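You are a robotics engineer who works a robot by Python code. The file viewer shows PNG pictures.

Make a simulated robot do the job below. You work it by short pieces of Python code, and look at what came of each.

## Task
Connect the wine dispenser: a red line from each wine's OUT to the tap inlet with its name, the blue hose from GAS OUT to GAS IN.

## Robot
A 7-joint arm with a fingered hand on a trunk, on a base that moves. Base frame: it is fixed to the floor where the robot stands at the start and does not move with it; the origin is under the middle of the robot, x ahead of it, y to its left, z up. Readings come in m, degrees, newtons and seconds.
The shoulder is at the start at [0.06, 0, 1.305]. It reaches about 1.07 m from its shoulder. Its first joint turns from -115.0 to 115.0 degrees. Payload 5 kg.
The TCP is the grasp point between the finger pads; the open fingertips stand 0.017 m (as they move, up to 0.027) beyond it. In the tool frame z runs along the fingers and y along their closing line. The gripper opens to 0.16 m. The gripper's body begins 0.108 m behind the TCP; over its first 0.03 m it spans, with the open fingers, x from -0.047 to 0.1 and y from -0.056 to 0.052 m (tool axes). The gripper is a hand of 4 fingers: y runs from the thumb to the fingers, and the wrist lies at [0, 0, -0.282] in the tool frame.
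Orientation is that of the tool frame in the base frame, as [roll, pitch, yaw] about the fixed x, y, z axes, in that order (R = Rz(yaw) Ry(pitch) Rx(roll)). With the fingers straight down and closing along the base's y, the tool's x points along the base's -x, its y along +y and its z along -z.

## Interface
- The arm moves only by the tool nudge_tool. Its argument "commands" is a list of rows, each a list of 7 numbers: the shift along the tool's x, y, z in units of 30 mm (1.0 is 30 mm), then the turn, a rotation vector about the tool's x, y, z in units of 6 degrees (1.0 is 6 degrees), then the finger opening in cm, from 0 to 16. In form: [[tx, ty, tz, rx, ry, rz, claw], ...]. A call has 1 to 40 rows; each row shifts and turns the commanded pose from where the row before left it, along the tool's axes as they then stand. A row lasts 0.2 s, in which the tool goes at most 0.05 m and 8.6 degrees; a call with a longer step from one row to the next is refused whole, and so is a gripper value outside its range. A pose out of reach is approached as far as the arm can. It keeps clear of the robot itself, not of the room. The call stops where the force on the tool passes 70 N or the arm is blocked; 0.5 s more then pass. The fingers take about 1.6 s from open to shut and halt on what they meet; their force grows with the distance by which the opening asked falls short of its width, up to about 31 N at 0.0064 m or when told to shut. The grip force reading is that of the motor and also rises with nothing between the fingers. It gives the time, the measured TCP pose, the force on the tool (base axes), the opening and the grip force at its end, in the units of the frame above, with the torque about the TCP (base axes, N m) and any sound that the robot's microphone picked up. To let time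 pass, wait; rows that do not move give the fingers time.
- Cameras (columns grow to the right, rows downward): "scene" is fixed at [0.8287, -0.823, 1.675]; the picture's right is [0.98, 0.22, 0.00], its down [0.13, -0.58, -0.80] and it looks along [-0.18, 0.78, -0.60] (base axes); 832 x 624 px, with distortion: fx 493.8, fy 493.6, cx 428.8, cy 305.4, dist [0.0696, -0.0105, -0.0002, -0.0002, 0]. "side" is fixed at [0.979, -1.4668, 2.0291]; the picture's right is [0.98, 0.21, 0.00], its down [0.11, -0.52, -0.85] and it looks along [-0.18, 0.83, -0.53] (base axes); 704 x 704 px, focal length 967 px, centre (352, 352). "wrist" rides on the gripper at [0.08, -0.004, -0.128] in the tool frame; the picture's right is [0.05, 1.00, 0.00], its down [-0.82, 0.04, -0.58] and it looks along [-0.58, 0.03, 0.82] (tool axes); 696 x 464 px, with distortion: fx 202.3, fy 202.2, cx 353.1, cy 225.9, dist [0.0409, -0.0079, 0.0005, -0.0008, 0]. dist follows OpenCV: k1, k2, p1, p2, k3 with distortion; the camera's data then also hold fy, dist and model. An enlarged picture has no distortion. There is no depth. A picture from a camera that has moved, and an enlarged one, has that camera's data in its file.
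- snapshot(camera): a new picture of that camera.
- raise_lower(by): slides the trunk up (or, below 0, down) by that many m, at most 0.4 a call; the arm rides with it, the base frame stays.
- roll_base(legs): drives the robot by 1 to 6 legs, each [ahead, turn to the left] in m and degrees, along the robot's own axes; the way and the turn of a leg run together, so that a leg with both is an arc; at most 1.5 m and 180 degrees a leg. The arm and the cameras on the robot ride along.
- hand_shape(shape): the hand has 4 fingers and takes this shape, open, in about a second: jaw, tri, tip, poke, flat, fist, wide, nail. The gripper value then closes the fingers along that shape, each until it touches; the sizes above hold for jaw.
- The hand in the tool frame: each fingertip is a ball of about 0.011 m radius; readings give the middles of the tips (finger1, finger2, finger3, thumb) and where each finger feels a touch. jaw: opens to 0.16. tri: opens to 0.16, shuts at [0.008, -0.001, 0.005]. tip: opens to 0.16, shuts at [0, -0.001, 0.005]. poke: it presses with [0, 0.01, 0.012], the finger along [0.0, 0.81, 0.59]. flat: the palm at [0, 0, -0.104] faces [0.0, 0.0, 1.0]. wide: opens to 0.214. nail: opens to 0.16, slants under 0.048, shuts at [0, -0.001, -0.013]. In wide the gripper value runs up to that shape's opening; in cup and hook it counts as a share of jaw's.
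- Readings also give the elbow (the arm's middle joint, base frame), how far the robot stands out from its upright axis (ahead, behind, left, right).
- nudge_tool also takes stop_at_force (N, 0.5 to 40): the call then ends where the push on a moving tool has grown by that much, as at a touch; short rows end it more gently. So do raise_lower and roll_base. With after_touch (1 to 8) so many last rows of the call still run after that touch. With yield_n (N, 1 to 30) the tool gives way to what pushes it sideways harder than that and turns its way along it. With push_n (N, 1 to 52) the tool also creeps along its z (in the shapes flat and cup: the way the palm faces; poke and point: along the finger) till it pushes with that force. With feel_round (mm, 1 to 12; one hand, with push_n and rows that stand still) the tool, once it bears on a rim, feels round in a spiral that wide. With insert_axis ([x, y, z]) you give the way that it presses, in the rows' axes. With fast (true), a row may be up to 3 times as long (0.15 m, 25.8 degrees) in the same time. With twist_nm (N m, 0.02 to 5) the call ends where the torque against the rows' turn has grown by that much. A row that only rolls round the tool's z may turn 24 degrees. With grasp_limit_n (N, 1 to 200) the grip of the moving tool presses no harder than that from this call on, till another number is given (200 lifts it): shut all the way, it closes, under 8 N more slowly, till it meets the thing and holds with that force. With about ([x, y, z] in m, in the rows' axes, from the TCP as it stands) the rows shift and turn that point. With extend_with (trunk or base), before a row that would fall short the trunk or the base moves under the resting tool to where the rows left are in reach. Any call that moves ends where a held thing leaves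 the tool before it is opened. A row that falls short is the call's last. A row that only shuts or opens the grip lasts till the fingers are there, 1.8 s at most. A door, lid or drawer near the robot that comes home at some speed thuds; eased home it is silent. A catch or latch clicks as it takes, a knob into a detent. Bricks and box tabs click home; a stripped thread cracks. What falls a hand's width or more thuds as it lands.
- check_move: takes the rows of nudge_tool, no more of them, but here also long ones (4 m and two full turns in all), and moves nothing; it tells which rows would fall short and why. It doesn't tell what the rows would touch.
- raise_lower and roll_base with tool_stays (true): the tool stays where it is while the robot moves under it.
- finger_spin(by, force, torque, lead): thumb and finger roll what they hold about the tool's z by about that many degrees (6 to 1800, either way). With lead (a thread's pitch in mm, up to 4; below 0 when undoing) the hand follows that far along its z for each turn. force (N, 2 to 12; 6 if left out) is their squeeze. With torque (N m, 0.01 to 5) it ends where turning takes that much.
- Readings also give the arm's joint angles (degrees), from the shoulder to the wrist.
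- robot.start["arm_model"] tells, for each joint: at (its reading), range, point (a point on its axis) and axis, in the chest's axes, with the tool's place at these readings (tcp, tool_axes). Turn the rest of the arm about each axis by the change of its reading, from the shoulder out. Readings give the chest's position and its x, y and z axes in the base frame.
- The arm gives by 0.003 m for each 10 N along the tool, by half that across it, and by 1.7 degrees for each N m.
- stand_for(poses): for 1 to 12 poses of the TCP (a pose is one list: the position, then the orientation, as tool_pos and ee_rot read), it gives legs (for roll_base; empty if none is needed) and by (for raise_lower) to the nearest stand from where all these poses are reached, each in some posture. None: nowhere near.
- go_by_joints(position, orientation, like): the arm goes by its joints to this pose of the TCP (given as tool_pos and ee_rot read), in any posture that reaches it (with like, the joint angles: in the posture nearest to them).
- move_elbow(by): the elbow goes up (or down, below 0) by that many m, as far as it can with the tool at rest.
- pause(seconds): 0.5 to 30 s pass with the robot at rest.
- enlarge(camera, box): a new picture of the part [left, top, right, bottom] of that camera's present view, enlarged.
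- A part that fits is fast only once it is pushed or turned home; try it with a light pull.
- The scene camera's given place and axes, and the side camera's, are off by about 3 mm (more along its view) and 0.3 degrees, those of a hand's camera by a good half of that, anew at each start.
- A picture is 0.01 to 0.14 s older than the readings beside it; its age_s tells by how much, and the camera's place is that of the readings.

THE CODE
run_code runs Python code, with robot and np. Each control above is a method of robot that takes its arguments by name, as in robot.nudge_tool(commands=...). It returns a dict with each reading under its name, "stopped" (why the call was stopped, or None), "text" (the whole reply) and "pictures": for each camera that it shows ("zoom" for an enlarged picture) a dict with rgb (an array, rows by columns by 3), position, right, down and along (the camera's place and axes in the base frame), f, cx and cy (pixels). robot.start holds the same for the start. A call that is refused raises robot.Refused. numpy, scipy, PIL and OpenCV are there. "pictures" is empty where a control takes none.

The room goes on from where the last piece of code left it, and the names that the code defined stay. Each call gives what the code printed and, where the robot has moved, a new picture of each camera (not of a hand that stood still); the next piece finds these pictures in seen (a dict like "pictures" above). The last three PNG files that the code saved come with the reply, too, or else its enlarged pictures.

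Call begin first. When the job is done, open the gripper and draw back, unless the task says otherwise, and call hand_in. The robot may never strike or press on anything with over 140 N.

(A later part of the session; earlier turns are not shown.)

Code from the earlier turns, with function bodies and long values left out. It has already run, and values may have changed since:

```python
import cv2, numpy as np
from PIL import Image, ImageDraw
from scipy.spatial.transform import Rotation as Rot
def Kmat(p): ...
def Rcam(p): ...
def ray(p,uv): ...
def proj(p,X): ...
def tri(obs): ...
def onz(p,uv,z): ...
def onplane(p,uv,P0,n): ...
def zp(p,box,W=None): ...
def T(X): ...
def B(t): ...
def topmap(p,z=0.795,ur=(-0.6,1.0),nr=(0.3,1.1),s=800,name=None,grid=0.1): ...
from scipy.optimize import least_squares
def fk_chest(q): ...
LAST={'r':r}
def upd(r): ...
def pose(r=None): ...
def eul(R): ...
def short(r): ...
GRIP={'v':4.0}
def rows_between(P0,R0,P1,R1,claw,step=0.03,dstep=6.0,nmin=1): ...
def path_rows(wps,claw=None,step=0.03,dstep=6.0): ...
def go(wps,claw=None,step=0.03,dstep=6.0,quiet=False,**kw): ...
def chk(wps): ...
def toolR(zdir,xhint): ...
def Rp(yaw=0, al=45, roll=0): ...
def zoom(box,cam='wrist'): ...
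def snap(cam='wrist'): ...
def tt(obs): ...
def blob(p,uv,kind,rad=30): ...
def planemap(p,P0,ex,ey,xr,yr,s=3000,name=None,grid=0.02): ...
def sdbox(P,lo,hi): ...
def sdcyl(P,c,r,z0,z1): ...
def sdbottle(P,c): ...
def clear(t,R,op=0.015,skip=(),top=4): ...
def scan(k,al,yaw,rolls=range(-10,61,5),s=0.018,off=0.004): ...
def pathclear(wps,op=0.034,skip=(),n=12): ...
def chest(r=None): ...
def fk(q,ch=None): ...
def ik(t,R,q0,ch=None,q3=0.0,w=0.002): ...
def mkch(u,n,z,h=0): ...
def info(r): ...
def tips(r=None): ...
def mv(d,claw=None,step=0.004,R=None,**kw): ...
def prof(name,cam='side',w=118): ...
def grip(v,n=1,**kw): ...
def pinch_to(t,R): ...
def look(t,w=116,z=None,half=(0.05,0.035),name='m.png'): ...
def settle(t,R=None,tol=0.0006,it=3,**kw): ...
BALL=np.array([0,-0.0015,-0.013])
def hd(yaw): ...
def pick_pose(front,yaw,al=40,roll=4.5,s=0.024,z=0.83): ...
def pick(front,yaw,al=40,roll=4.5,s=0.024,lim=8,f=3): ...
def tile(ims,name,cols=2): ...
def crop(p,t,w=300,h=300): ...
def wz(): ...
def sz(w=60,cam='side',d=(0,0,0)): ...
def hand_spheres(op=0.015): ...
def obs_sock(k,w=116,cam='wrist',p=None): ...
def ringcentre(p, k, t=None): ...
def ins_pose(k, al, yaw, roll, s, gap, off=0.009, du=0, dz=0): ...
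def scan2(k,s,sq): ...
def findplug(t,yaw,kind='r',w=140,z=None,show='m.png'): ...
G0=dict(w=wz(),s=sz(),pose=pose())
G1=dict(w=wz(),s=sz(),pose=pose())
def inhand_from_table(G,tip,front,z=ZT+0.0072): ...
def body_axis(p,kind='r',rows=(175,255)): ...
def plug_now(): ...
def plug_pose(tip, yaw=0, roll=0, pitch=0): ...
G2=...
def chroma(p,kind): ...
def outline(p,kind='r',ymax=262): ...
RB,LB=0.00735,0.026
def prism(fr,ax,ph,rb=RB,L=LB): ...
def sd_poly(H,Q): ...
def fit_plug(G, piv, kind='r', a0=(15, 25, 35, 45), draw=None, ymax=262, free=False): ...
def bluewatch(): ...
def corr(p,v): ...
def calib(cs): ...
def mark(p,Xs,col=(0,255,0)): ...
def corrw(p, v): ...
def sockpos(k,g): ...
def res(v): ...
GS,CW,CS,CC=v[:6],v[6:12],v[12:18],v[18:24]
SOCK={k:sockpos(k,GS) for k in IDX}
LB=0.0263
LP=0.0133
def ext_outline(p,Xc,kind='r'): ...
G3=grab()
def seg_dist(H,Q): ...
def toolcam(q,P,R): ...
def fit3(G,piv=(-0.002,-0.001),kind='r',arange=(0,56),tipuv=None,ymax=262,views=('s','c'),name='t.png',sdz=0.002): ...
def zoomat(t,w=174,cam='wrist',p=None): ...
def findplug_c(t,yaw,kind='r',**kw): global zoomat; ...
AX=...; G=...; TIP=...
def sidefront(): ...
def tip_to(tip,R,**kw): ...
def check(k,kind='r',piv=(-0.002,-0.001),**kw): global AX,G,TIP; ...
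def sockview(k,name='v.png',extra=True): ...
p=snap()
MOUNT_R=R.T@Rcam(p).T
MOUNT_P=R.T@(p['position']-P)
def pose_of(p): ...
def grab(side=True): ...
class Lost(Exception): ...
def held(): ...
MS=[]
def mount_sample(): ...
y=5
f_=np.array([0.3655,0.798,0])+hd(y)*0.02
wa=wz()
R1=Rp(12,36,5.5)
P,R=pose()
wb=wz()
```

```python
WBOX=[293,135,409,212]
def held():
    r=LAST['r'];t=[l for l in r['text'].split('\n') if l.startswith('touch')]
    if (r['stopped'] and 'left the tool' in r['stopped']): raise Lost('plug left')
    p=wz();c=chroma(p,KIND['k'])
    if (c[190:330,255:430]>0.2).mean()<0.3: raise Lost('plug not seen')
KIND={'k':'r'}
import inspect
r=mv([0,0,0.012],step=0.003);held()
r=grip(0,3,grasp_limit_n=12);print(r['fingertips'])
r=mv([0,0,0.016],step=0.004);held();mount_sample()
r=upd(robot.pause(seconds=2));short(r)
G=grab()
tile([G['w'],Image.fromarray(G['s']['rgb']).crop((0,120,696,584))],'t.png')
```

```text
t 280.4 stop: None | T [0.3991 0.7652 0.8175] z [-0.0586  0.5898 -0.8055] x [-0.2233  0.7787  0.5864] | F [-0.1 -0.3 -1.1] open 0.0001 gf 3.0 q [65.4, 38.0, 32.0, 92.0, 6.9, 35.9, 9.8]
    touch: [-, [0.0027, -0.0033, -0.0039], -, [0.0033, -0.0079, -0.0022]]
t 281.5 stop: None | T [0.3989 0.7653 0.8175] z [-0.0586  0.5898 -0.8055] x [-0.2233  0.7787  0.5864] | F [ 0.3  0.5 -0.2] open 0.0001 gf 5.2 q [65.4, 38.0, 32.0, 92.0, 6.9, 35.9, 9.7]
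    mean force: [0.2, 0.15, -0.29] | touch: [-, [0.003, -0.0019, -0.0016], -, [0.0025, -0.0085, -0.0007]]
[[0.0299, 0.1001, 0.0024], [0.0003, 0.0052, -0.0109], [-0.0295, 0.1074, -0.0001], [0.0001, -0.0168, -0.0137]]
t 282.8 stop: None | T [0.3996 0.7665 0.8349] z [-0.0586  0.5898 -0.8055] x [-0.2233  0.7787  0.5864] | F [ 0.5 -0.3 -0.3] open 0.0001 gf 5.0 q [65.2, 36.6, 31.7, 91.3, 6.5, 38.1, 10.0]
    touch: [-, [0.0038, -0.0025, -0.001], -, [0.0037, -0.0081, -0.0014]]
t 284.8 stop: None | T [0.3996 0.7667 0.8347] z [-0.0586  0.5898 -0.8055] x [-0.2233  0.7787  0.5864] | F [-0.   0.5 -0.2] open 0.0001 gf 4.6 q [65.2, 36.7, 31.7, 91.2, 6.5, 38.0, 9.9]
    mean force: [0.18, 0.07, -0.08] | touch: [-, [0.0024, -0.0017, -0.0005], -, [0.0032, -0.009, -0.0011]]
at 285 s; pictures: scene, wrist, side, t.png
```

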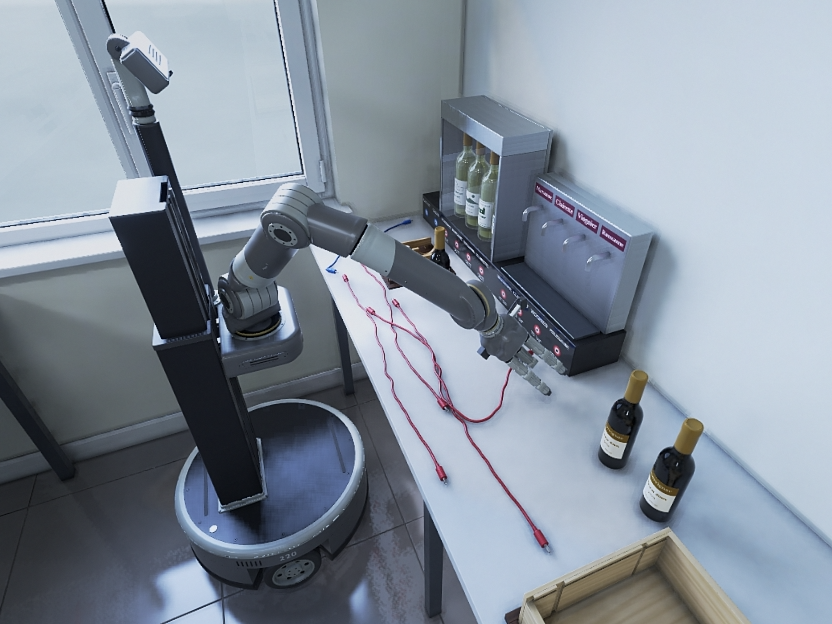

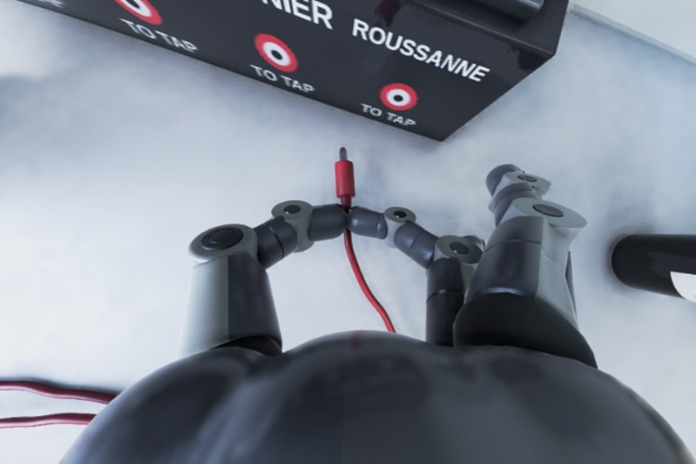

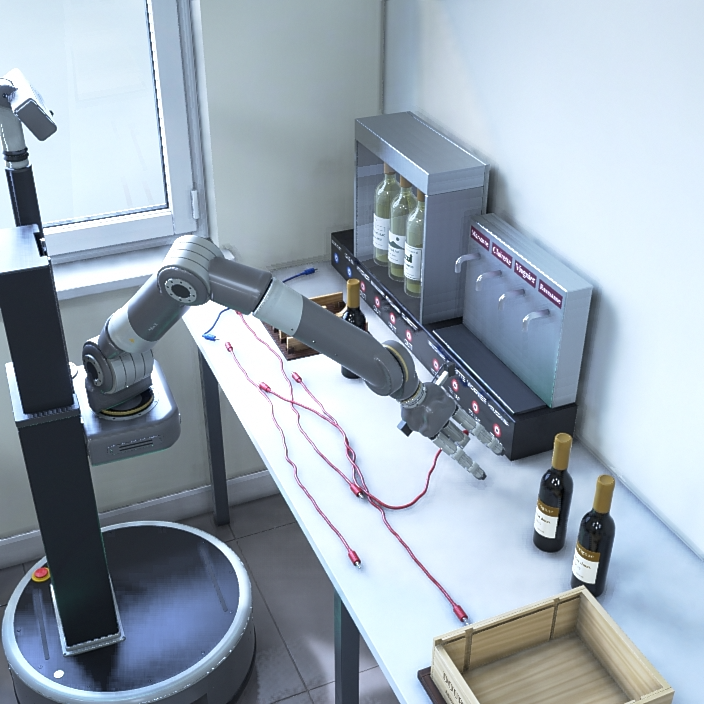

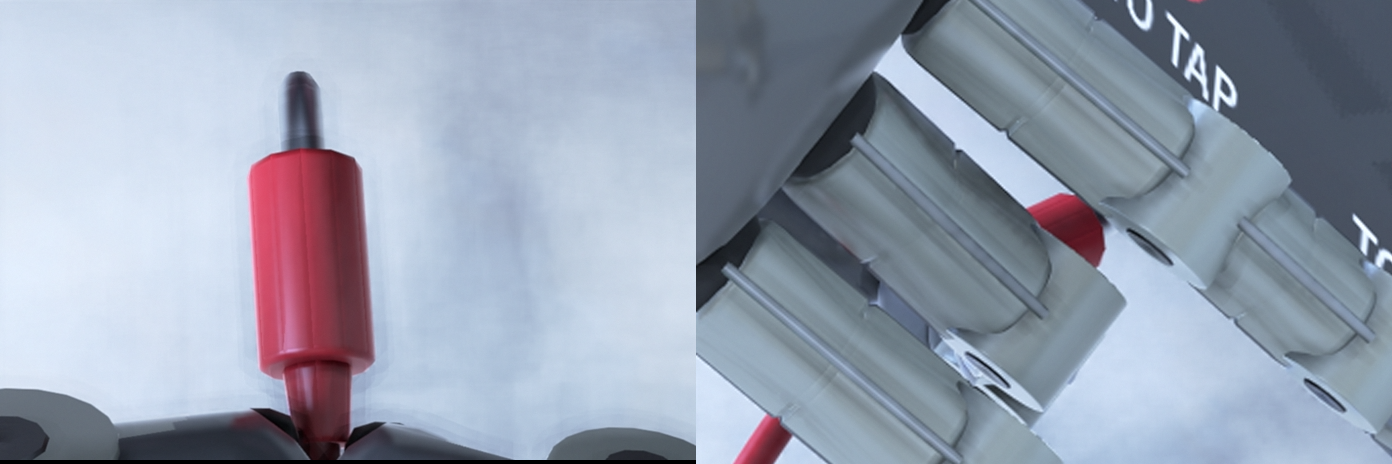

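```python
MOUNT_P=np.mean(MS+[np.array([0.08,-0.004,-0.128])]*2,axis=0);print(np.array(MS)*1000,MOUNT_P)
def outline(p,kind='r',ymax=392):
    c=cv2.GaussianBlur(chroma(p,kind),(0,0),0.6)
    m0=(c>(0.33 if kind=='b' else 0.22)).astype(np.uint8);m0[ymax:]=0;m0[:,:170]=0;m0[:,530:]=0
    o=cv2.morphologyEx(m0,cv2.MORPH_OPEN,cv2.getStructuringElement(cv2.MORPH_ELLIPSE,(61,61)))
    n_,lab,st,cen=cv2.connectedComponentsWithStats(o)
    if n_<2: raise Lost('no plug in view')
    i=1+np.argmin(np.linalg.norm(cen[1:]-[335,260],axis=1));core=(lab==i).astype(np.uint8)
    ring=(cv2.dilate(core,np.ones((41,41),np.uint8))>0)&(cv2.dilate(core,np.ones((25,25),np.uint8))==0)
    inner=np.median(c[core>0]);outer=np.median(c[ring]);th=outer+0.4*(inner-outer)
    m=((c>th)&(cv2.dilate(core,np.ones((45,45),np.uint8))>0)).astype(np.uint8);m[ymax:]=0
    m=cv2.morphologyEx(m,cv2.MORPH_OPEN,np.ones((3,3),np.uint8))
    n_,lab=cv2.connectedComponents(m);v=lab[core>0];m=(lab==np.bincount(v[v>0]).argmax()).astype(np.uint8)
    cc=max(cv2.findContours(m,cv2.RETR_EXTERNAL,cv2.CHAIN_APPROX_NONE)[0],key=len)[:,0].astype(float)
    return cc[cc[:,1]<ymax-3],cen[i]
def fit3(G,piv=(0.003,-0.001),kind='r',arange=(5,66),ymax=392,views=('s','c'),name='t.png',sdz=0.003,verbose=True):
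    p=corrw(G['w'],CW);P,R=G['pose'];Q,cen=outline(p,kind,ymax);Q=Q[::2];pw=toolcam(p,P,R)
    def model(v):
        al,yw,y0,d,ph,dz=v
        ax=np.array([np.cos(al)*np.cos(yw),np.sin(yw),np.sin(al)*np.cos(yw)])
        return np.array([piv[0],y0,piv[1]])+dz*np.array([-0.42,0,0.907])+ax*d,ax,ph
    o,dr=ray(p,cen);Xc=o+dr*0.152
    E=[(G[k],)+ext_outline(G[k],Xc,kind)+(toolcam(G[k],P,R),) for k in views if k in G]
    def hull(uv): return uv[cv2.convexHull(uv.astype(np.float32),returnPoints=False)[:,0]]
    def f(v,ext=True):
        fr,ax,ph=model(v);a,b=prism(fr,ax,ph,RB,LB);pts=np.vstack([a,b]);uv=pw(pts)
        rel=np.vstack([prism(fr-ax*LB,ax,ph,0.0044,0)[0],prism(fr-ax*(LB+0.01),ax,ph,0.0036,0)[0]])
        d1=np.minimum(sd_poly(hull(uv),Q),sd_poly(hull(pw(rel)),Q))+0.5
        if (fr-np.array([0.08,-0.004,-0.128]))@ax<0:
            d2=seg_dist(uv[:12],Q);d1=np.where((d1<0)&(d2<-d1),d2,d1)
        out=[d1/0.8]
        if ext:
            for q,Qe,s_,pr in E:
                if len(Qe):
                    dd=(sd_poly(hull(pr(pts)),Qe[::3])+0.5)/(0.7*s_);out.append(np.where(dd>0,dd*1.5,dd))
        out.append(np.full(4,v[5]/sdz/2))
        return np.concatenate(out)
    cost=lambda r_:0.5*np.log1p(r_**2).sum()
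    starts=[];Xt=R.T@(Xc-P)
    for al in np.radians(np.arange(arange[0],arange[1],6.)):
        g=lambda w:f([al,w[0],w[1],w[2],0.15,0],False)
        s=least_squares(g,[0.0,Xt[1],0.033],x_scale=[.1,.001,.001],loss='soft_l1',max_nfev=20)
        for dz in (-0.003,0,0.003):
            v=[al,s.x[0],s.x[1],s.x[2],0.15,dz];starts.append((cost(f(v)),v))
    starts.sort(key=lambda x:x[0]);sols=[]
    for c0,v in starts[:3]:
        for ph in (0.05,0.3):
            v=list(v);v[4]=ph
            sols.append(least_squares(f,v,x_scale=[.1,.1,.001,.001,.1,.001],loss='cauchy',max_nfev=30))
    sols.sort(key=lambda s:s.cost);best=sols[0]
    fr,ax,ph=model(best.x);rw=f(best.x,False)[:-4];FIT['inl']=float((abs(rw)<2).mean());FIT['x']=best.x
    if verbose: print('alpha %.1f yaw %.1f y0 %.2f d %.2f dz %.2f cost %.0f inliers %.2f'%(np.degrees(best.x[0]),np.degrees(best.x[1]),best.x[2]*1e3,best.x[3]*1e3,best.x[5]*1e3,best.cost,FIT['inl']),[round(np.degrees(s.x[0])) for s in sols[1:]])
    ims=[]
    for q,k,c0,w,h in [(p,1,np.array([cen[0],230]),130,230)]+[(e_[0],2,proj(e_[0],P+R@fr),125,115) for e_ in E]:
        I=Image.fromarray(q['rgb']).resize((q['rgb'].shape[1]*k,q['rgb'].shape[0]*k),Image.BICUBIC);D=ImageDraw.Draw(I)
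        pr=lambda X:(proj(q,X@R.T+P)+0.5)*k-0.5
        a,b=prism(fr,ax,ph,RB,LB);pa,pb_=prism(fr+ax*LP,ax,ph,0.0017 if kind=='r' else 0.001,LP)
        for ring in (a,b,pa):
            uv=pr(ring);D.line([tuple(x) for x in uv]+[tuple(uv[0])],fill=(255,255,0))
        ims.append(I.crop((int((c0[0]-w)*k),int((c0[1]-h)*k),int((c0[0]+w)*k),int((c0[1]+h)*k))))
    if name:
        I=Image.new('RGB',(sum(i.width for i in ims),460));x=0
        for i in ims: I.paste(i,(x,0));x+=i.width
        I.save(name)
    return fr,ax
FIT={}
def check(k=None,side=True,**kw):
    global TIP,AX,G
    G=grab(side);fr,ax=fit3(G,kind=KIND['k'],**kw)
    if FIT['inl']<0.55 or not (0.02<FIT['x'][3]<0.045): raise Lost('bad fit')
    TIP=fr+ax*LP;AX=ax;P,R=G['pose'];tp,a=T(P+R@TIP),T(R@AX)
    print('tip',tp,('minus socket (mm) '+str(((tp-SOCK[k])*1000).round(1))) if k else '','heading %.1f pitch %.1f'%(np.degrees(np.arctan2(-a[0],a[1])),np.degrees(np.arcsin(a[2]))),'side finger n %.4f'%sidefront())
    return tp,a
check('VT',side=False,name=None);check('VT');
```

```text
[[  80.2641   -4.9209 -127.7094]
 [  79.6128   -5.0832 -127.898 ]
 [  80.1013   -4.5307 -128.7729]] [ 0.08   -0.0045 -0.1281]
alpha 42.8 yaw -6.2 y0 -5.20 d 36.14 dz 7.76 cost 69 inliers 0.92 [43, 43, 43, 43, 43]
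tip [0.3792 0.8152 0.8235] minus socket (mm) [ 57.4 -42.9 -13.7] heading 17.9 pitch -7.2 side finger n 0.8232
alpha 40.2 yaw -6.2 y0 -5.24 d 35.75 dz 8.13 cost 155 inliers 0.91 [40, 40, 40, 40, 40]
tip [0.379  0.815  0.8254] minus socket (mm) [ 57.3 -43.  -11.8] heading 18.1 pitch -4.7 side finger n 0.8232
at 285 s; pictures: t.png
```

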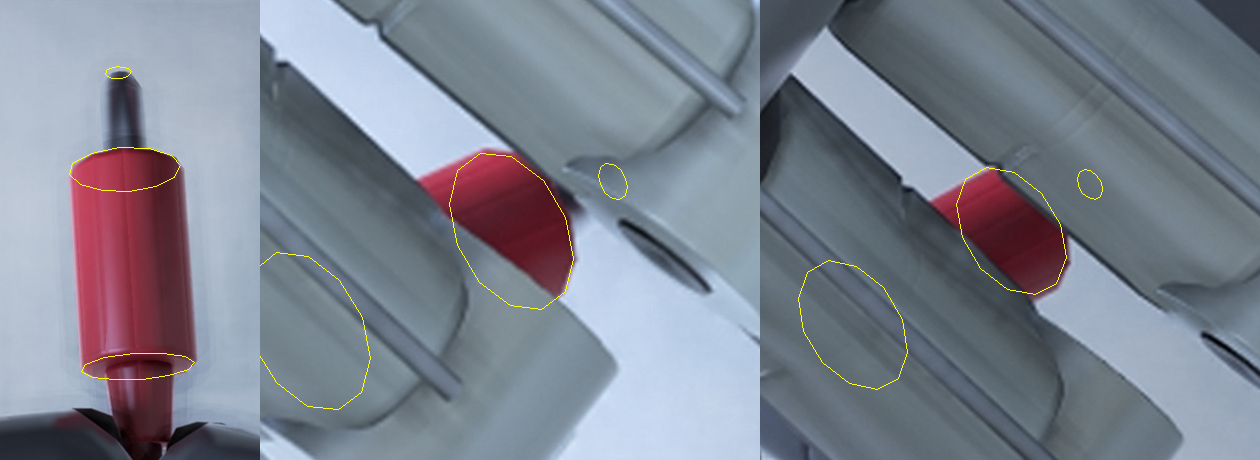

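```python
def shift_pic(p,dy):
    q=dict(p);q['rgb']=np.vstack([np.repeat(p['rgb'][:1],dy,0)*0+np.array([170,180,200],np.uint8),p['rgb'][:-dy]]);q['cy']=p['cy']+dy;return q
for nm,w in (('wa',wa),('wb',wb)):
    g=dict(w=shift_pic(w,150),pose=pose_of(w));fr,ax=fit3(g,name=nm+'.png');P,R=g['pose'];print(nm,T(P),T(P+R@fr),T(R@ax))
g=dict(G0);g['pose']=pose_of(G0['w']);g.pop('s');fr,ax=fit3(g,ymax=262,name=None);P,R=g['pose'];print(T(P),T(P+R@fr),T(R@ax))
print(G['w']['f'],wa['f'],G['w']['cx'],G['w']['cy'],wa['cy'])
```

```text
alpha 35.3 yaw -6.6 y0 -5.85 d 35.31 dz 7.06 cost 121 inliers 0.84 [35, 35, 35, 35, 36]
wa [0.3706 0.8066 0.8068] [0.3581 0.844  0.8018] [-0.1957  0.9807 -0.0009]
alpha 41.1 yaw -5.5 y0 -5.38 d 35.66 dz 5.95 cost 74 inliers 0.93 [41, 41, 41, 41, 41]
wb [0.3967 0.7664 0.8103] [0.3803 0.802  0.8029] [-0.305   0.9469 -0.1015]
alpha 46.1 yaw -86.2 y0 175.33 d 184.37 dz 1.07 cost 222 inliers 0.57 [47, 51, 52, 56, 62]
[0.7715 0.6258 0.809 ] [0.7844 0.6362 0.8084] [-0.0631  0.9918 -0.1112]
1215.9 1210.9 360.1 542.7 393.2
at 285 s; pictures: wa.png, wb.png
```

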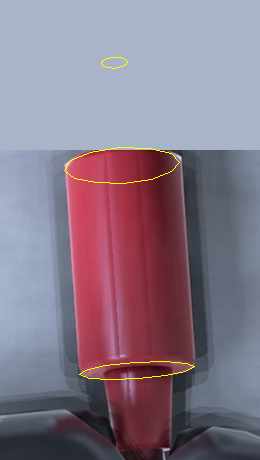

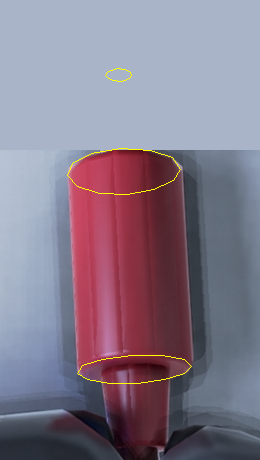

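```python
def relmove(tip_to_,R1,**kw):
    P,R=pose();return go([(np.array(tip_to_)-T(R1@TIP),R1)],step=kw.pop('step',0.005),dstep=2,**kw)
R1=Rp(-3,37,22)
r=relmove([0.335,0.825,0.84],R1);held()
r=upd(robot.pause(seconds=0.7))
G=grab()
for sc_ in (1.0,0.97,0.95,0.93):
    RB,LB=0.00735*sc_,0.0263*sc_
    fr,ax=fit3(G,name=None,views=());P,R=G['pose'];print(sc_,'wrist only',T(P+R@fr))
    fr,ax=fit3(G,name='t%d.png'%(sc_*100) if sc_ in(1.0,0.95) else None);print(sc_,'all',T(P+R@fr),T(R@ax))
```

```text
t 288.1 stop: None | T [0.3387 0.7713 0.8513] z [ 0.3358  0.582  -0.7406] x [-0.1829  0.8116  0.5548] | F [ 0.4 -0.1 -0.5] open 0.0001 gf 4.7 q [23.8, 21.1, -4.2, 111.0, 4.5, 6.8, 49.4]
    touch: [-, -, -, [0.003, -0.0079, -0.0015]]
alpha 43.3 yaw -3.5 y0 -5.38 d 36.24 dz 9.10 cost 139 inliers 0.86 [43, 43, 43, 43, 44]
1.0 wrist only [0.3365 0.8118 0.8392]
alpha 44.2 yaw -3.5 y0 -5.40 d 36.09 dz 6.96 cost 239 inliers 0.82 [44, 44, 44, 44, 44]
1.0 all [0.3359 0.8112 0.8406] [ 0.0457  0.9886 -0.1436]
alpha 43.3 yaw -3.5 y0 -5.33 d 35.63 dz 4.26 cost 140 inliers 0.85 [43, 43, 43, 43, 43]
0.97 wrist only [0.3347 0.8103 0.8437]
alpha 43.5 yaw -3.4 y0 -5.35 d 36.05 dz 6.88 cost 314 inliers 0.69 [44, 44, 44, 44, 48]
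0.97 all [0.3358 0.8112 0.8411] [ 0.0437  0.9902 -0.1325]
alpha 43.2 yaw -3.5 y0 -5.28 d 35.22 dz 1.04 cost 142 inliers 0.85 [43, 43, 43, 42, 41]
0.95 wrist only [0.3335 0.8093 0.8467]
alpha 43.2 yaw -3.5 y0 -5.14 d 36.06 dz 6.93 cost 415 inliers 0.50 [43, 43, 43, 43, 43]
0.95 all [0.3359 0.8113 0.8413] [ 0.0401  0.9909 -0.1284]
alpha 43.2 yaw -3.5 y0 -5.24 d 34.82 dz -2.23 cost 146 inliers 0.84 [43, 43, 43, 41, 32]
0.93 wrist only [0.3322 0.8083 0.8497]
alpha 42.9 yaw -3.5 y0 -5.24 d 34.79 dz -2.06 cost 493 inliers 0.84 [43, 33, 32, 32, 38]
0.93 all [0.3322 0.8084 0.8497] [ 0.0376  0.9916 -0.1235]
at 289 s; pictures: scene, wrist, side, t100.png, t95.png
```

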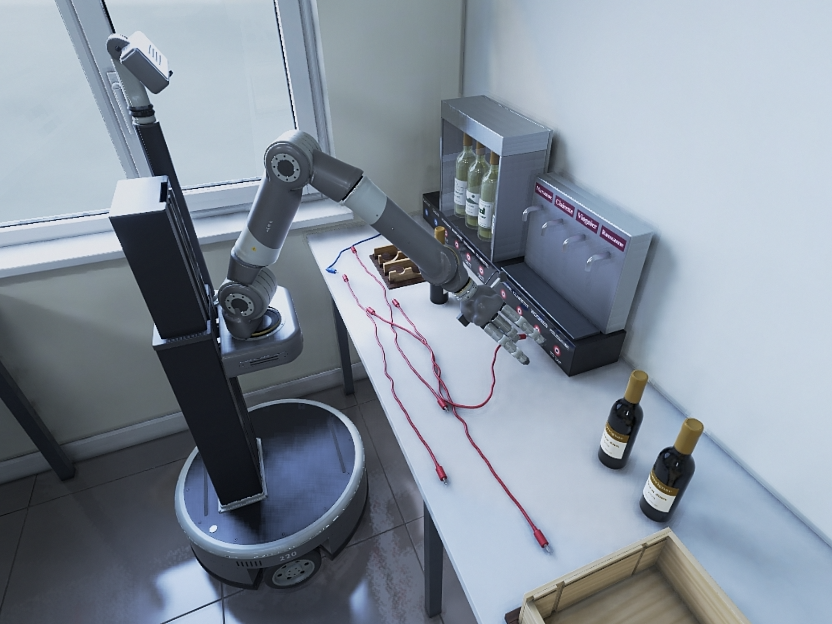

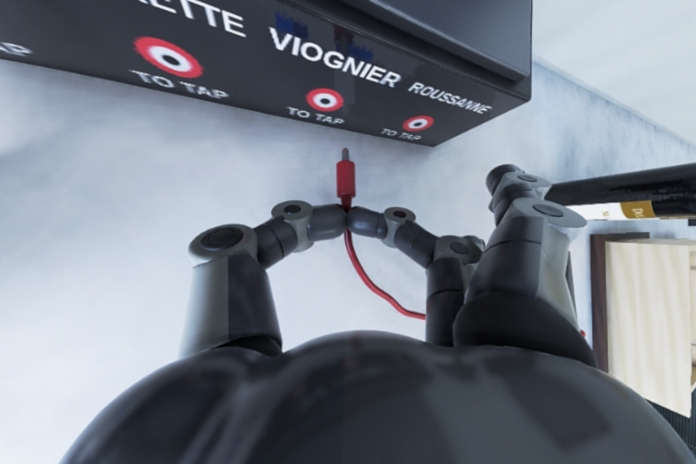

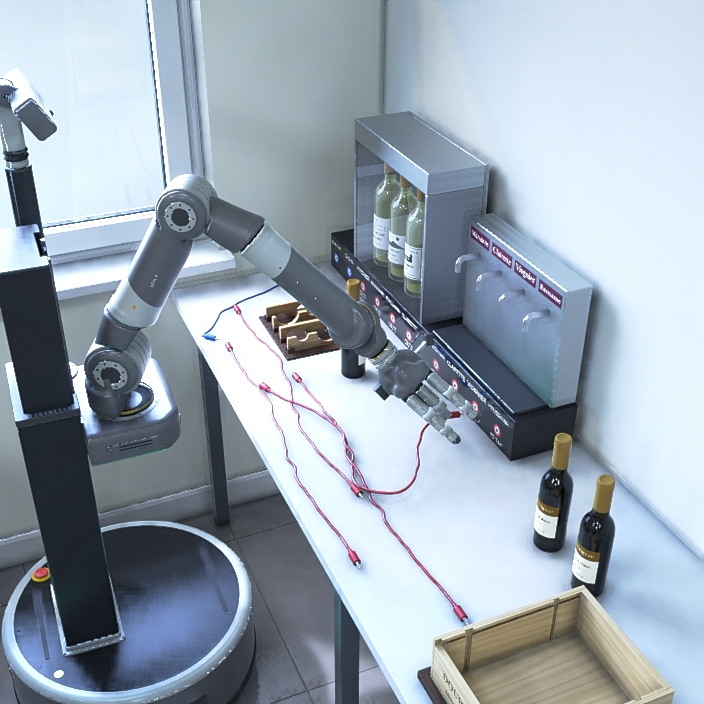

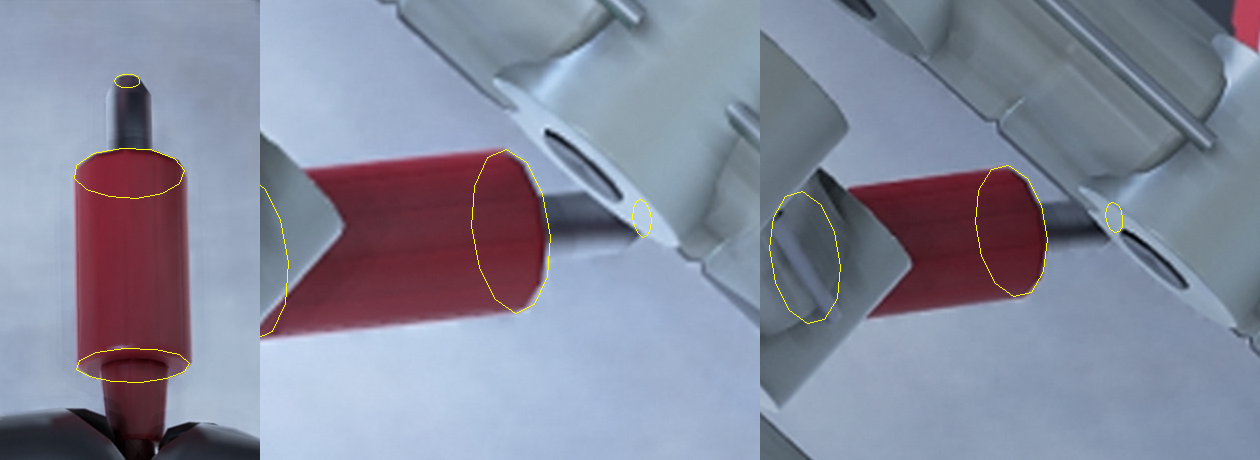

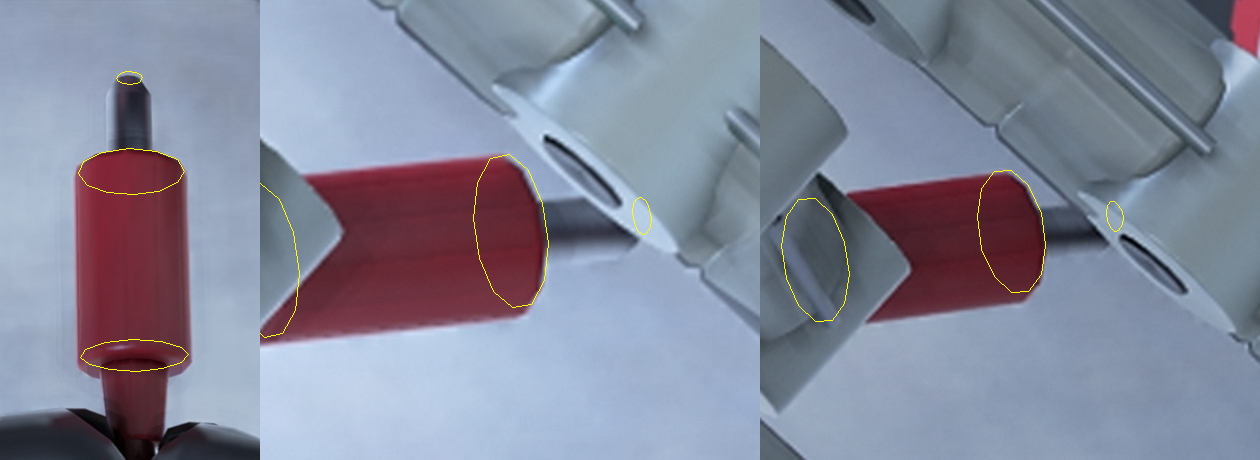

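```python
RB,LB=0.00728,0.0262
def step_rel(d,Rw=None,step=0.003,**kw):
    # shift the pin's end by d (table axes) and turn the hand by Rw (base axes) about it
    P,R=pose();R1=R if Rw is None else Rw@R
    P1=P+R@TIP+B(np.array(d,float))-R1@TIP
    return go([(T(P1),R1)],step=step,dstep=1.5,**kw)
def level_rot(a,heading=0,pitch=0):
    want=B(hd(heading)*np.cos(np.radians(pitch))+[0,0,np.sin(np.radians(pitch))]);a=B(a)
    v=np.cross(a,want);return Rot.from_rotvec(v/np.linalg.norm(v)*np.arcsin(np.linalg.norm(v))).as_matrix()
def rest(s=0.5):
    r=upd(robot.pause(seconds=s));return r
tp,a=check('VT',name=None)
r=step_rel(SOCK['VT']+[0,-0.012,0]-tp,level_rot(a));rest();held()
tp,a=check('VT',name=None)
r=step_rel(SOCK['VT']+[0,-0.005,0]-tp);rest();held()
tp,a=check('VT');sockview('VT');
```

```text
alpha 43.8 yaw -3.5 y0 -5.37 d 36.08 dz 7.05 cost 227 inliers 0.84 [44, 44, 44, 44, 44]
tip [0.3364 0.8244 0.8389] minus socket (mm) [ 14.7 -33.6   1.7] heading -2.5 pitch -7.9 side finger n 0.8020
t 291.1 stop: None | T [0.3262 0.7925 0.8424] z [ 0.2971  0.6951 -0.6547] x [-0.2136  0.7166  0.6639] | F [ 0.5 -0.7 -0.9] open 0.0001 gf 5.0 q [41.6, 23.7, 16.2, 114.1, 6.6, -6.8, 50.1]
    touch: [-, -, -, [0.0027, -0.0075, -0.0002]]
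alpha 44.4 yaw -3.4 y0 -5.54 d 36.03 dz 6.44 cost 247 inliers 0.88 [44, 44, 44, 44, 44]
tip [0.3223 0.8463 0.8384] minus socket (mm) [  0.6 -11.8   1.1] heading -0.1 pitch -0.4 side finger n 0.8196
t 292.6 stop: None | T [0.3256 0.8003 0.8411] z [ 0.2971  0.6951 -0.6547] x [-0.2136  0.7166  0.6639] | F [-0.5  0.6 -0.8] open 0.0001 gf 5.4 q [40.0, 24.5, 14.9, 113.0, 7.1, -6.6, 49.9]
    touch: [-, -, -, [0.0025, -0.0077, -0.0008]]
alpha 43.8 yaw -3.2 y0 -5.58 d 35.88 dz 6.27 cost 267 inliers 0.84 [44, 44, 44, 44, 44]
tip [0.3216 0.8541 0.8369] minus socket (mm) [-0.2 -3.9 -0.3] heading -0.2 pitch 0.3 side finger n 0.8277
at 293 s; pictures: scene, wrist, side, t.png, v.png
```

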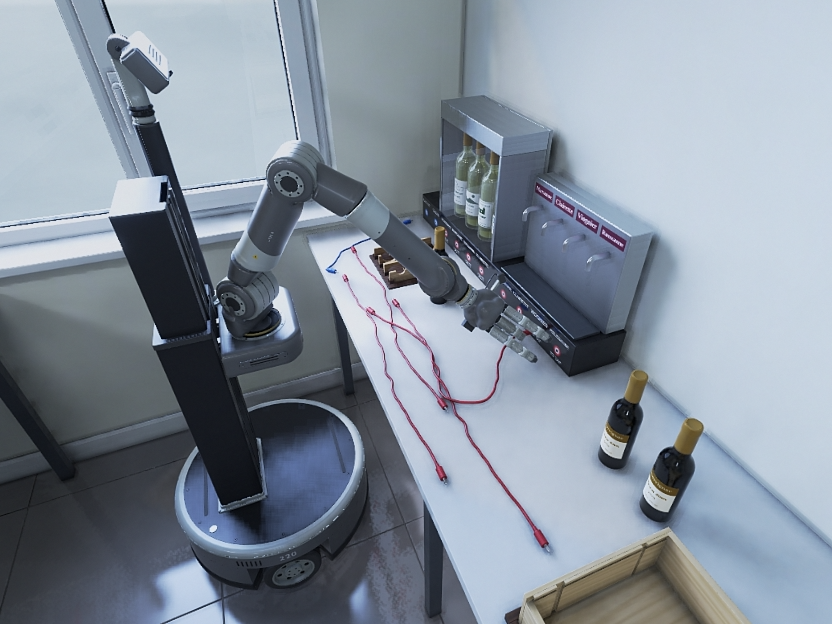

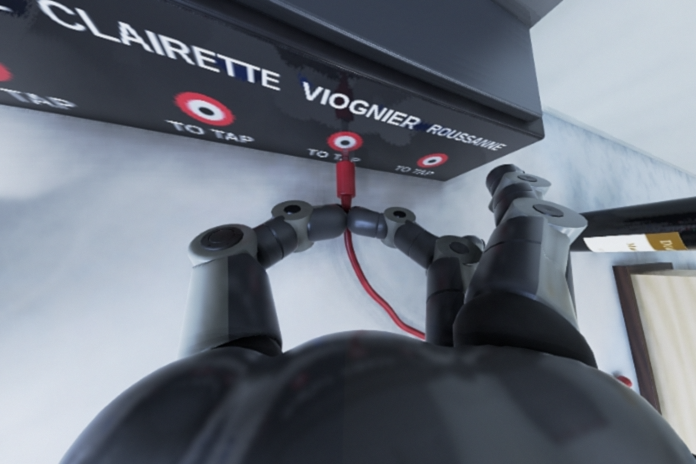

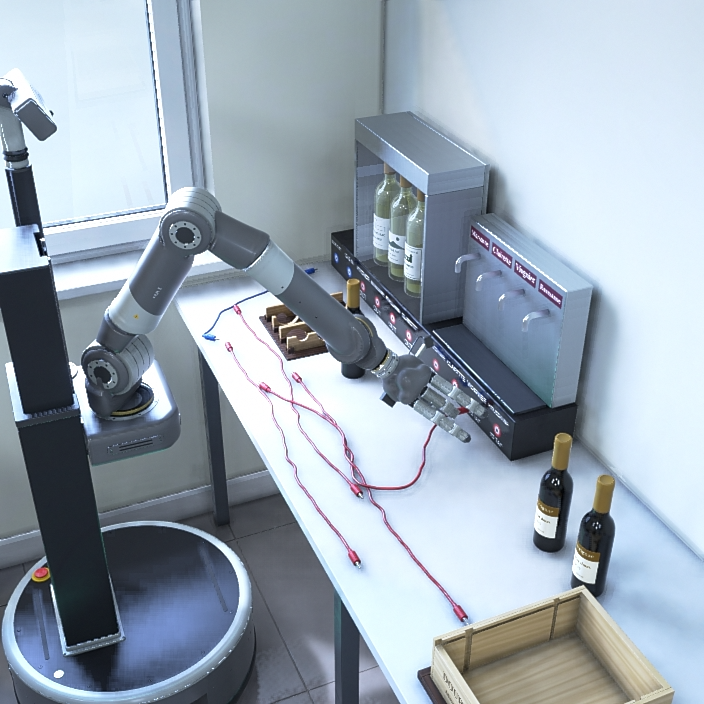

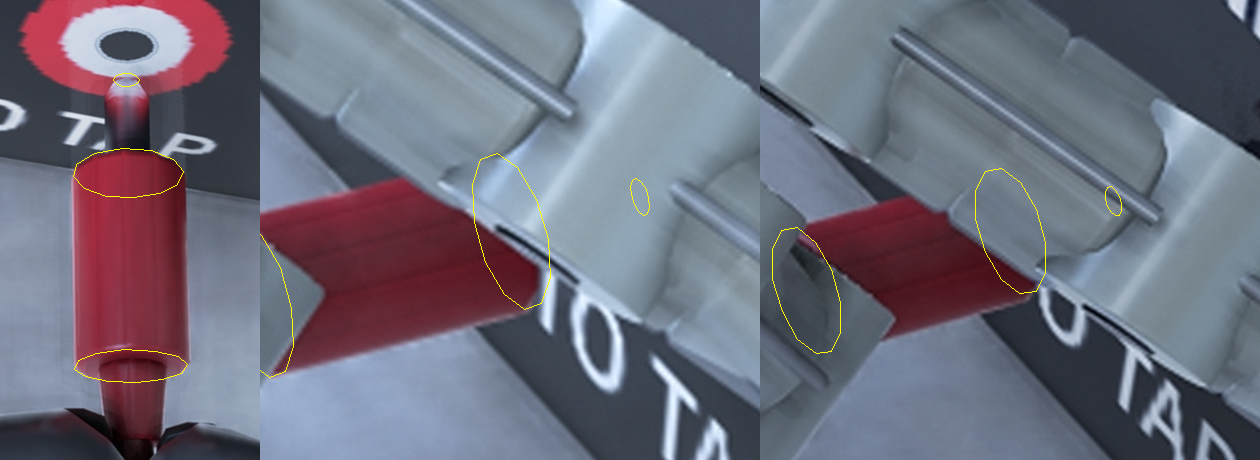

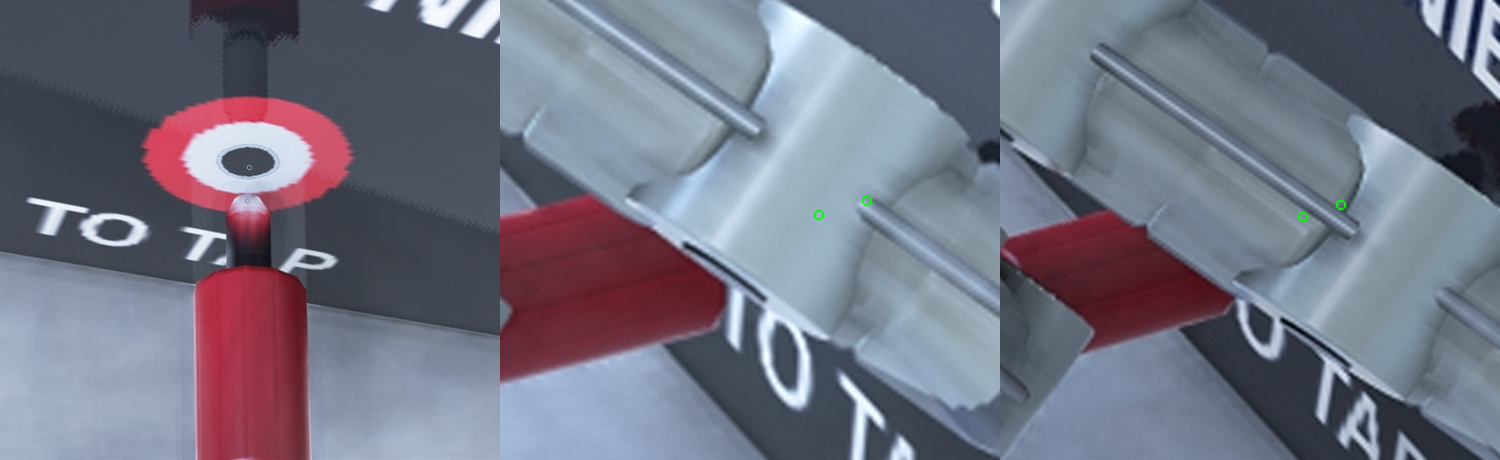

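```python
def push(dn,f=3,step=0.001,d=(0,0),**kw):
    P,R=pose();v=R.T@B(np.array([d[0],dn,d[1]]));n=int(max(1,np.ceil(np.linalg.norm(v)/step)))
    rows=[[float(x) for x in v/n/0.03]+[0,0,0,GRIP['v']]]*n
    r=upd(robot.nudge_tool(commands=rows,stop_at_force=f,**kw));short(r);return r
def force(s=0.6):
    r=rest(s);m=r.get('mean force');P,R=pose()
    print('   at',T(P),'mean F',T(m).round(1),'torque',T(r['wrist_torque']).round(2),'gf',r['gripper_force'],[l for l in r['text'].split('\n') if l.startswith(('touch','sound'))]);return T(m)
r=push(0.012,3);force();w1=wz()
if not r['stopped']:
    r=push(0.008,4);force()
w2=wz();tile([w1,w2],'t.png')
```

```text
t 296.3 stop: stopped in row 12: the force on the tool changed by as much as was asked; the commanded pose now lies on the row's line, as far along as the tool got | T [0.3261 0.8113 0.8412] z [ 0.2959  0.6956 -0.6547] x [-0.2149  0.7163  0.6639] | F [ 0.2 -0.2 -0.9] open 0.0001 gf 4.7 q [37.8, 25.2, 13.2, 111.5, 7.9, -5.9, 49.5]
    touch: [-, -, -, [0.0029, -0.008, -0.0011]] | stopped in row 12: the force on the tool changed by as much as was asked; the commanded pose now lies on the row's line, as far along as the tool got
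   at [0.3261 0.8113 0.8411] mean F [ 0.3 -0.4 -0.1] torque [-0.01 -0.01  0.01] gf 4.9 ['touch: [-, -, -, [0.0034, -0.0084, -0.0011]]']
at 297 s; pictures: scene, wrist, side, t.png
```

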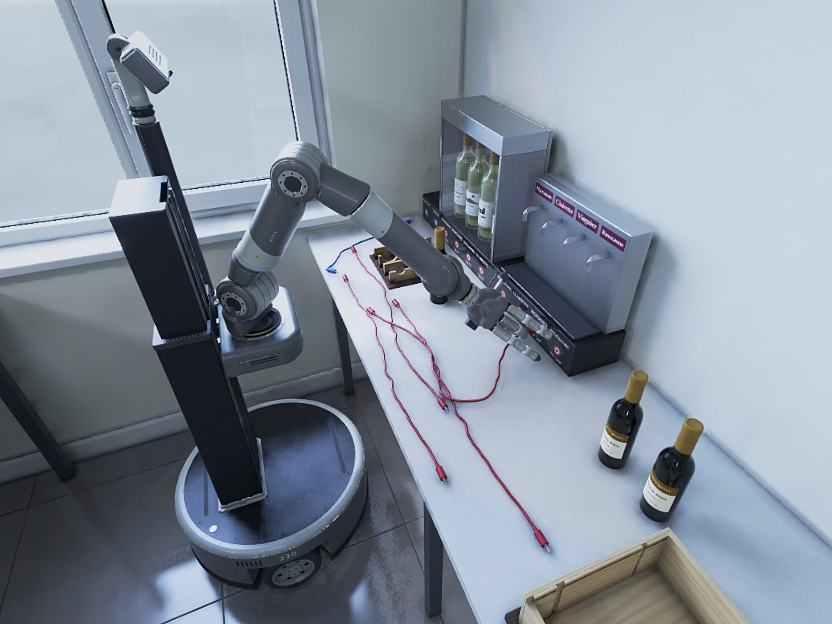

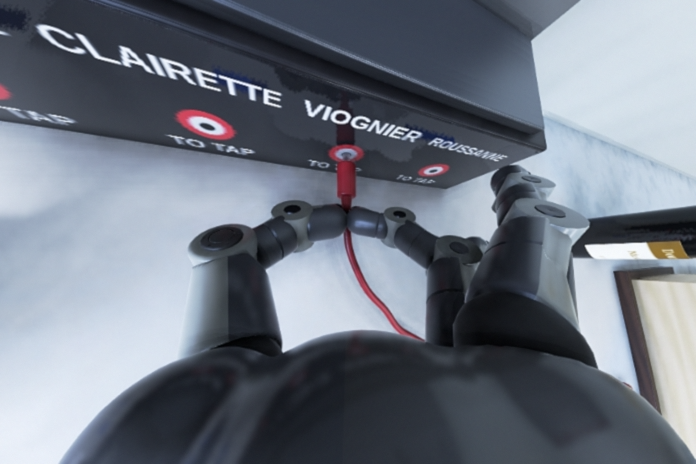

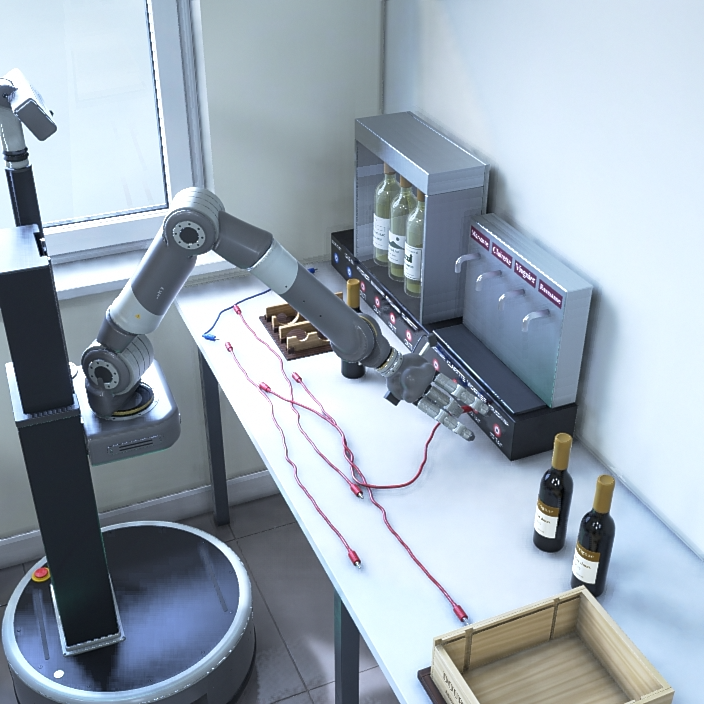

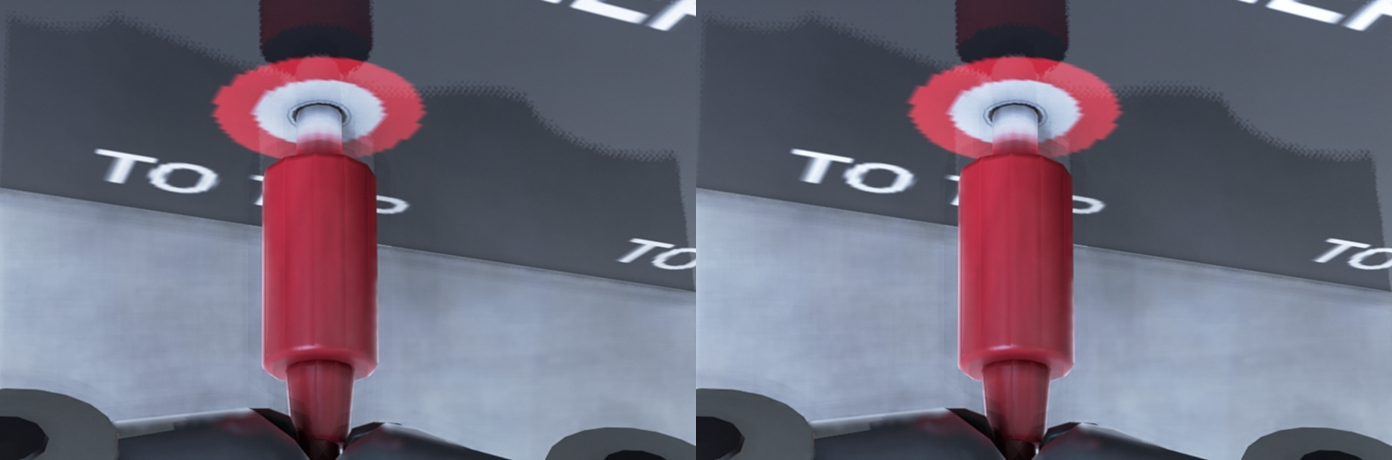

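```python
ims=[]
for i in range(4):
    r=push(0.003,10,step=0.00075);F=force();ims.append(Image.fromarray(wz()['rgb']).crop((170,0,470,460)))
    if r['stopped'] or F[1]<-10: break
tile(ims,'t.png',4)
```

```text
t 298.2 stop: None | T [0.3251 0.8126 0.842 ] z [ 0.2971  0.6951 -0.6547] x [-0.2136  0.7166  0.6639] | F [ 0.9 -2.9 -0.5] open 0.0001 gf 5.0 q [37.1, 25.4, 12.7, 111.0, 8.1, -5.6, 49.4]
    touch: [-, [0.0028, -0.0018, -0.0002], -, [0.002, -0.0086, -0.0006]]
   at [0.325  0.8126 0.842 ] mean F [-0.1 -3.4  0.2] torque [0.01 0.   0.01] gf 4.8 ['touch: [-, [0.0025, -0.0018, -0.0008], -, [0.0026, -0.0092, -0.0008]]']
t 300.0 stop: None | T [0.3253 0.8144 0.8421] z [ 0.3007  0.6935 -0.6547] x [-0.2099  0.7177  0.6639] | F [ 0.3 -7.7 -0.5] open 0.0001 gf 5.1 q [36.8, 25.7, 12.4, 110.5, 8.2, -5.3, 49.3]
    touch: [-, [0.0024, -0.0022, -0.0011], -, [0.0016, -0.0072, -0.0016]]
   at [0.3251 0.8144 0.8421] mean F [ 0.  -6.4  0.2] torque [0.   0.02 0.03] gf 5.1 ['touch: [-, [0.0016, -0.0025, -0.0009], -, [0.0021, -0.0076, -0.0025]]']
t 301.7 stop: None | T [0.3263 0.8162 0.8408] z [ 0.3019  0.693  -0.6547] x [-0.2086  0.7181  0.6639] | F [ 0.3 -9.6  1.2] open 0.0001 gf 4.4 q [36.5, 25.9, 12.1, 110.3, 8.3, -5.3, 49.3]
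    touch: [-, [0.0016, -0.0022, -0.0008], -, [0.0028, -0.0076, -0.0027]]
   at [0.3258 0.8164 0.8411] mean F [ 0.3 -9.2  0.1] torque [-0.01 -0.02  0.07] gf 4.8 ['touch: [-, [0.0025, -0.0022, -0.0003], -, [0.002, -0.0086, -0.0012]]']
t 303.4 stop: None | T [0.3258 0.8165 0.8416] z [ 0.3007  0.6935 -0.6547] x [-0.2099  0.7177  0.6639] | F [  0.5 -10.4   0.2] open 0.0001 gf 4.9 q [36.1, 25.9, 11.7, 110.1, 8.4, -5.1, 49.2]
    touch: [-, [0.0015, -0.0019, -0.0004], -, [0.0021, -0.0078, -0.0029]]
   at [0.3259 0.8166 0.8416] mean F [ -0.2 -11.1  -0.1] torque [-0.01 -0.02  0.07] gf 4.8 ['touch: [-, [0.0013, -0.0008, -0.0006], -, [0.0016, -0.0075, -0.0023]]']
at 304 s; pictures: scene, wrist, side, t.png
```

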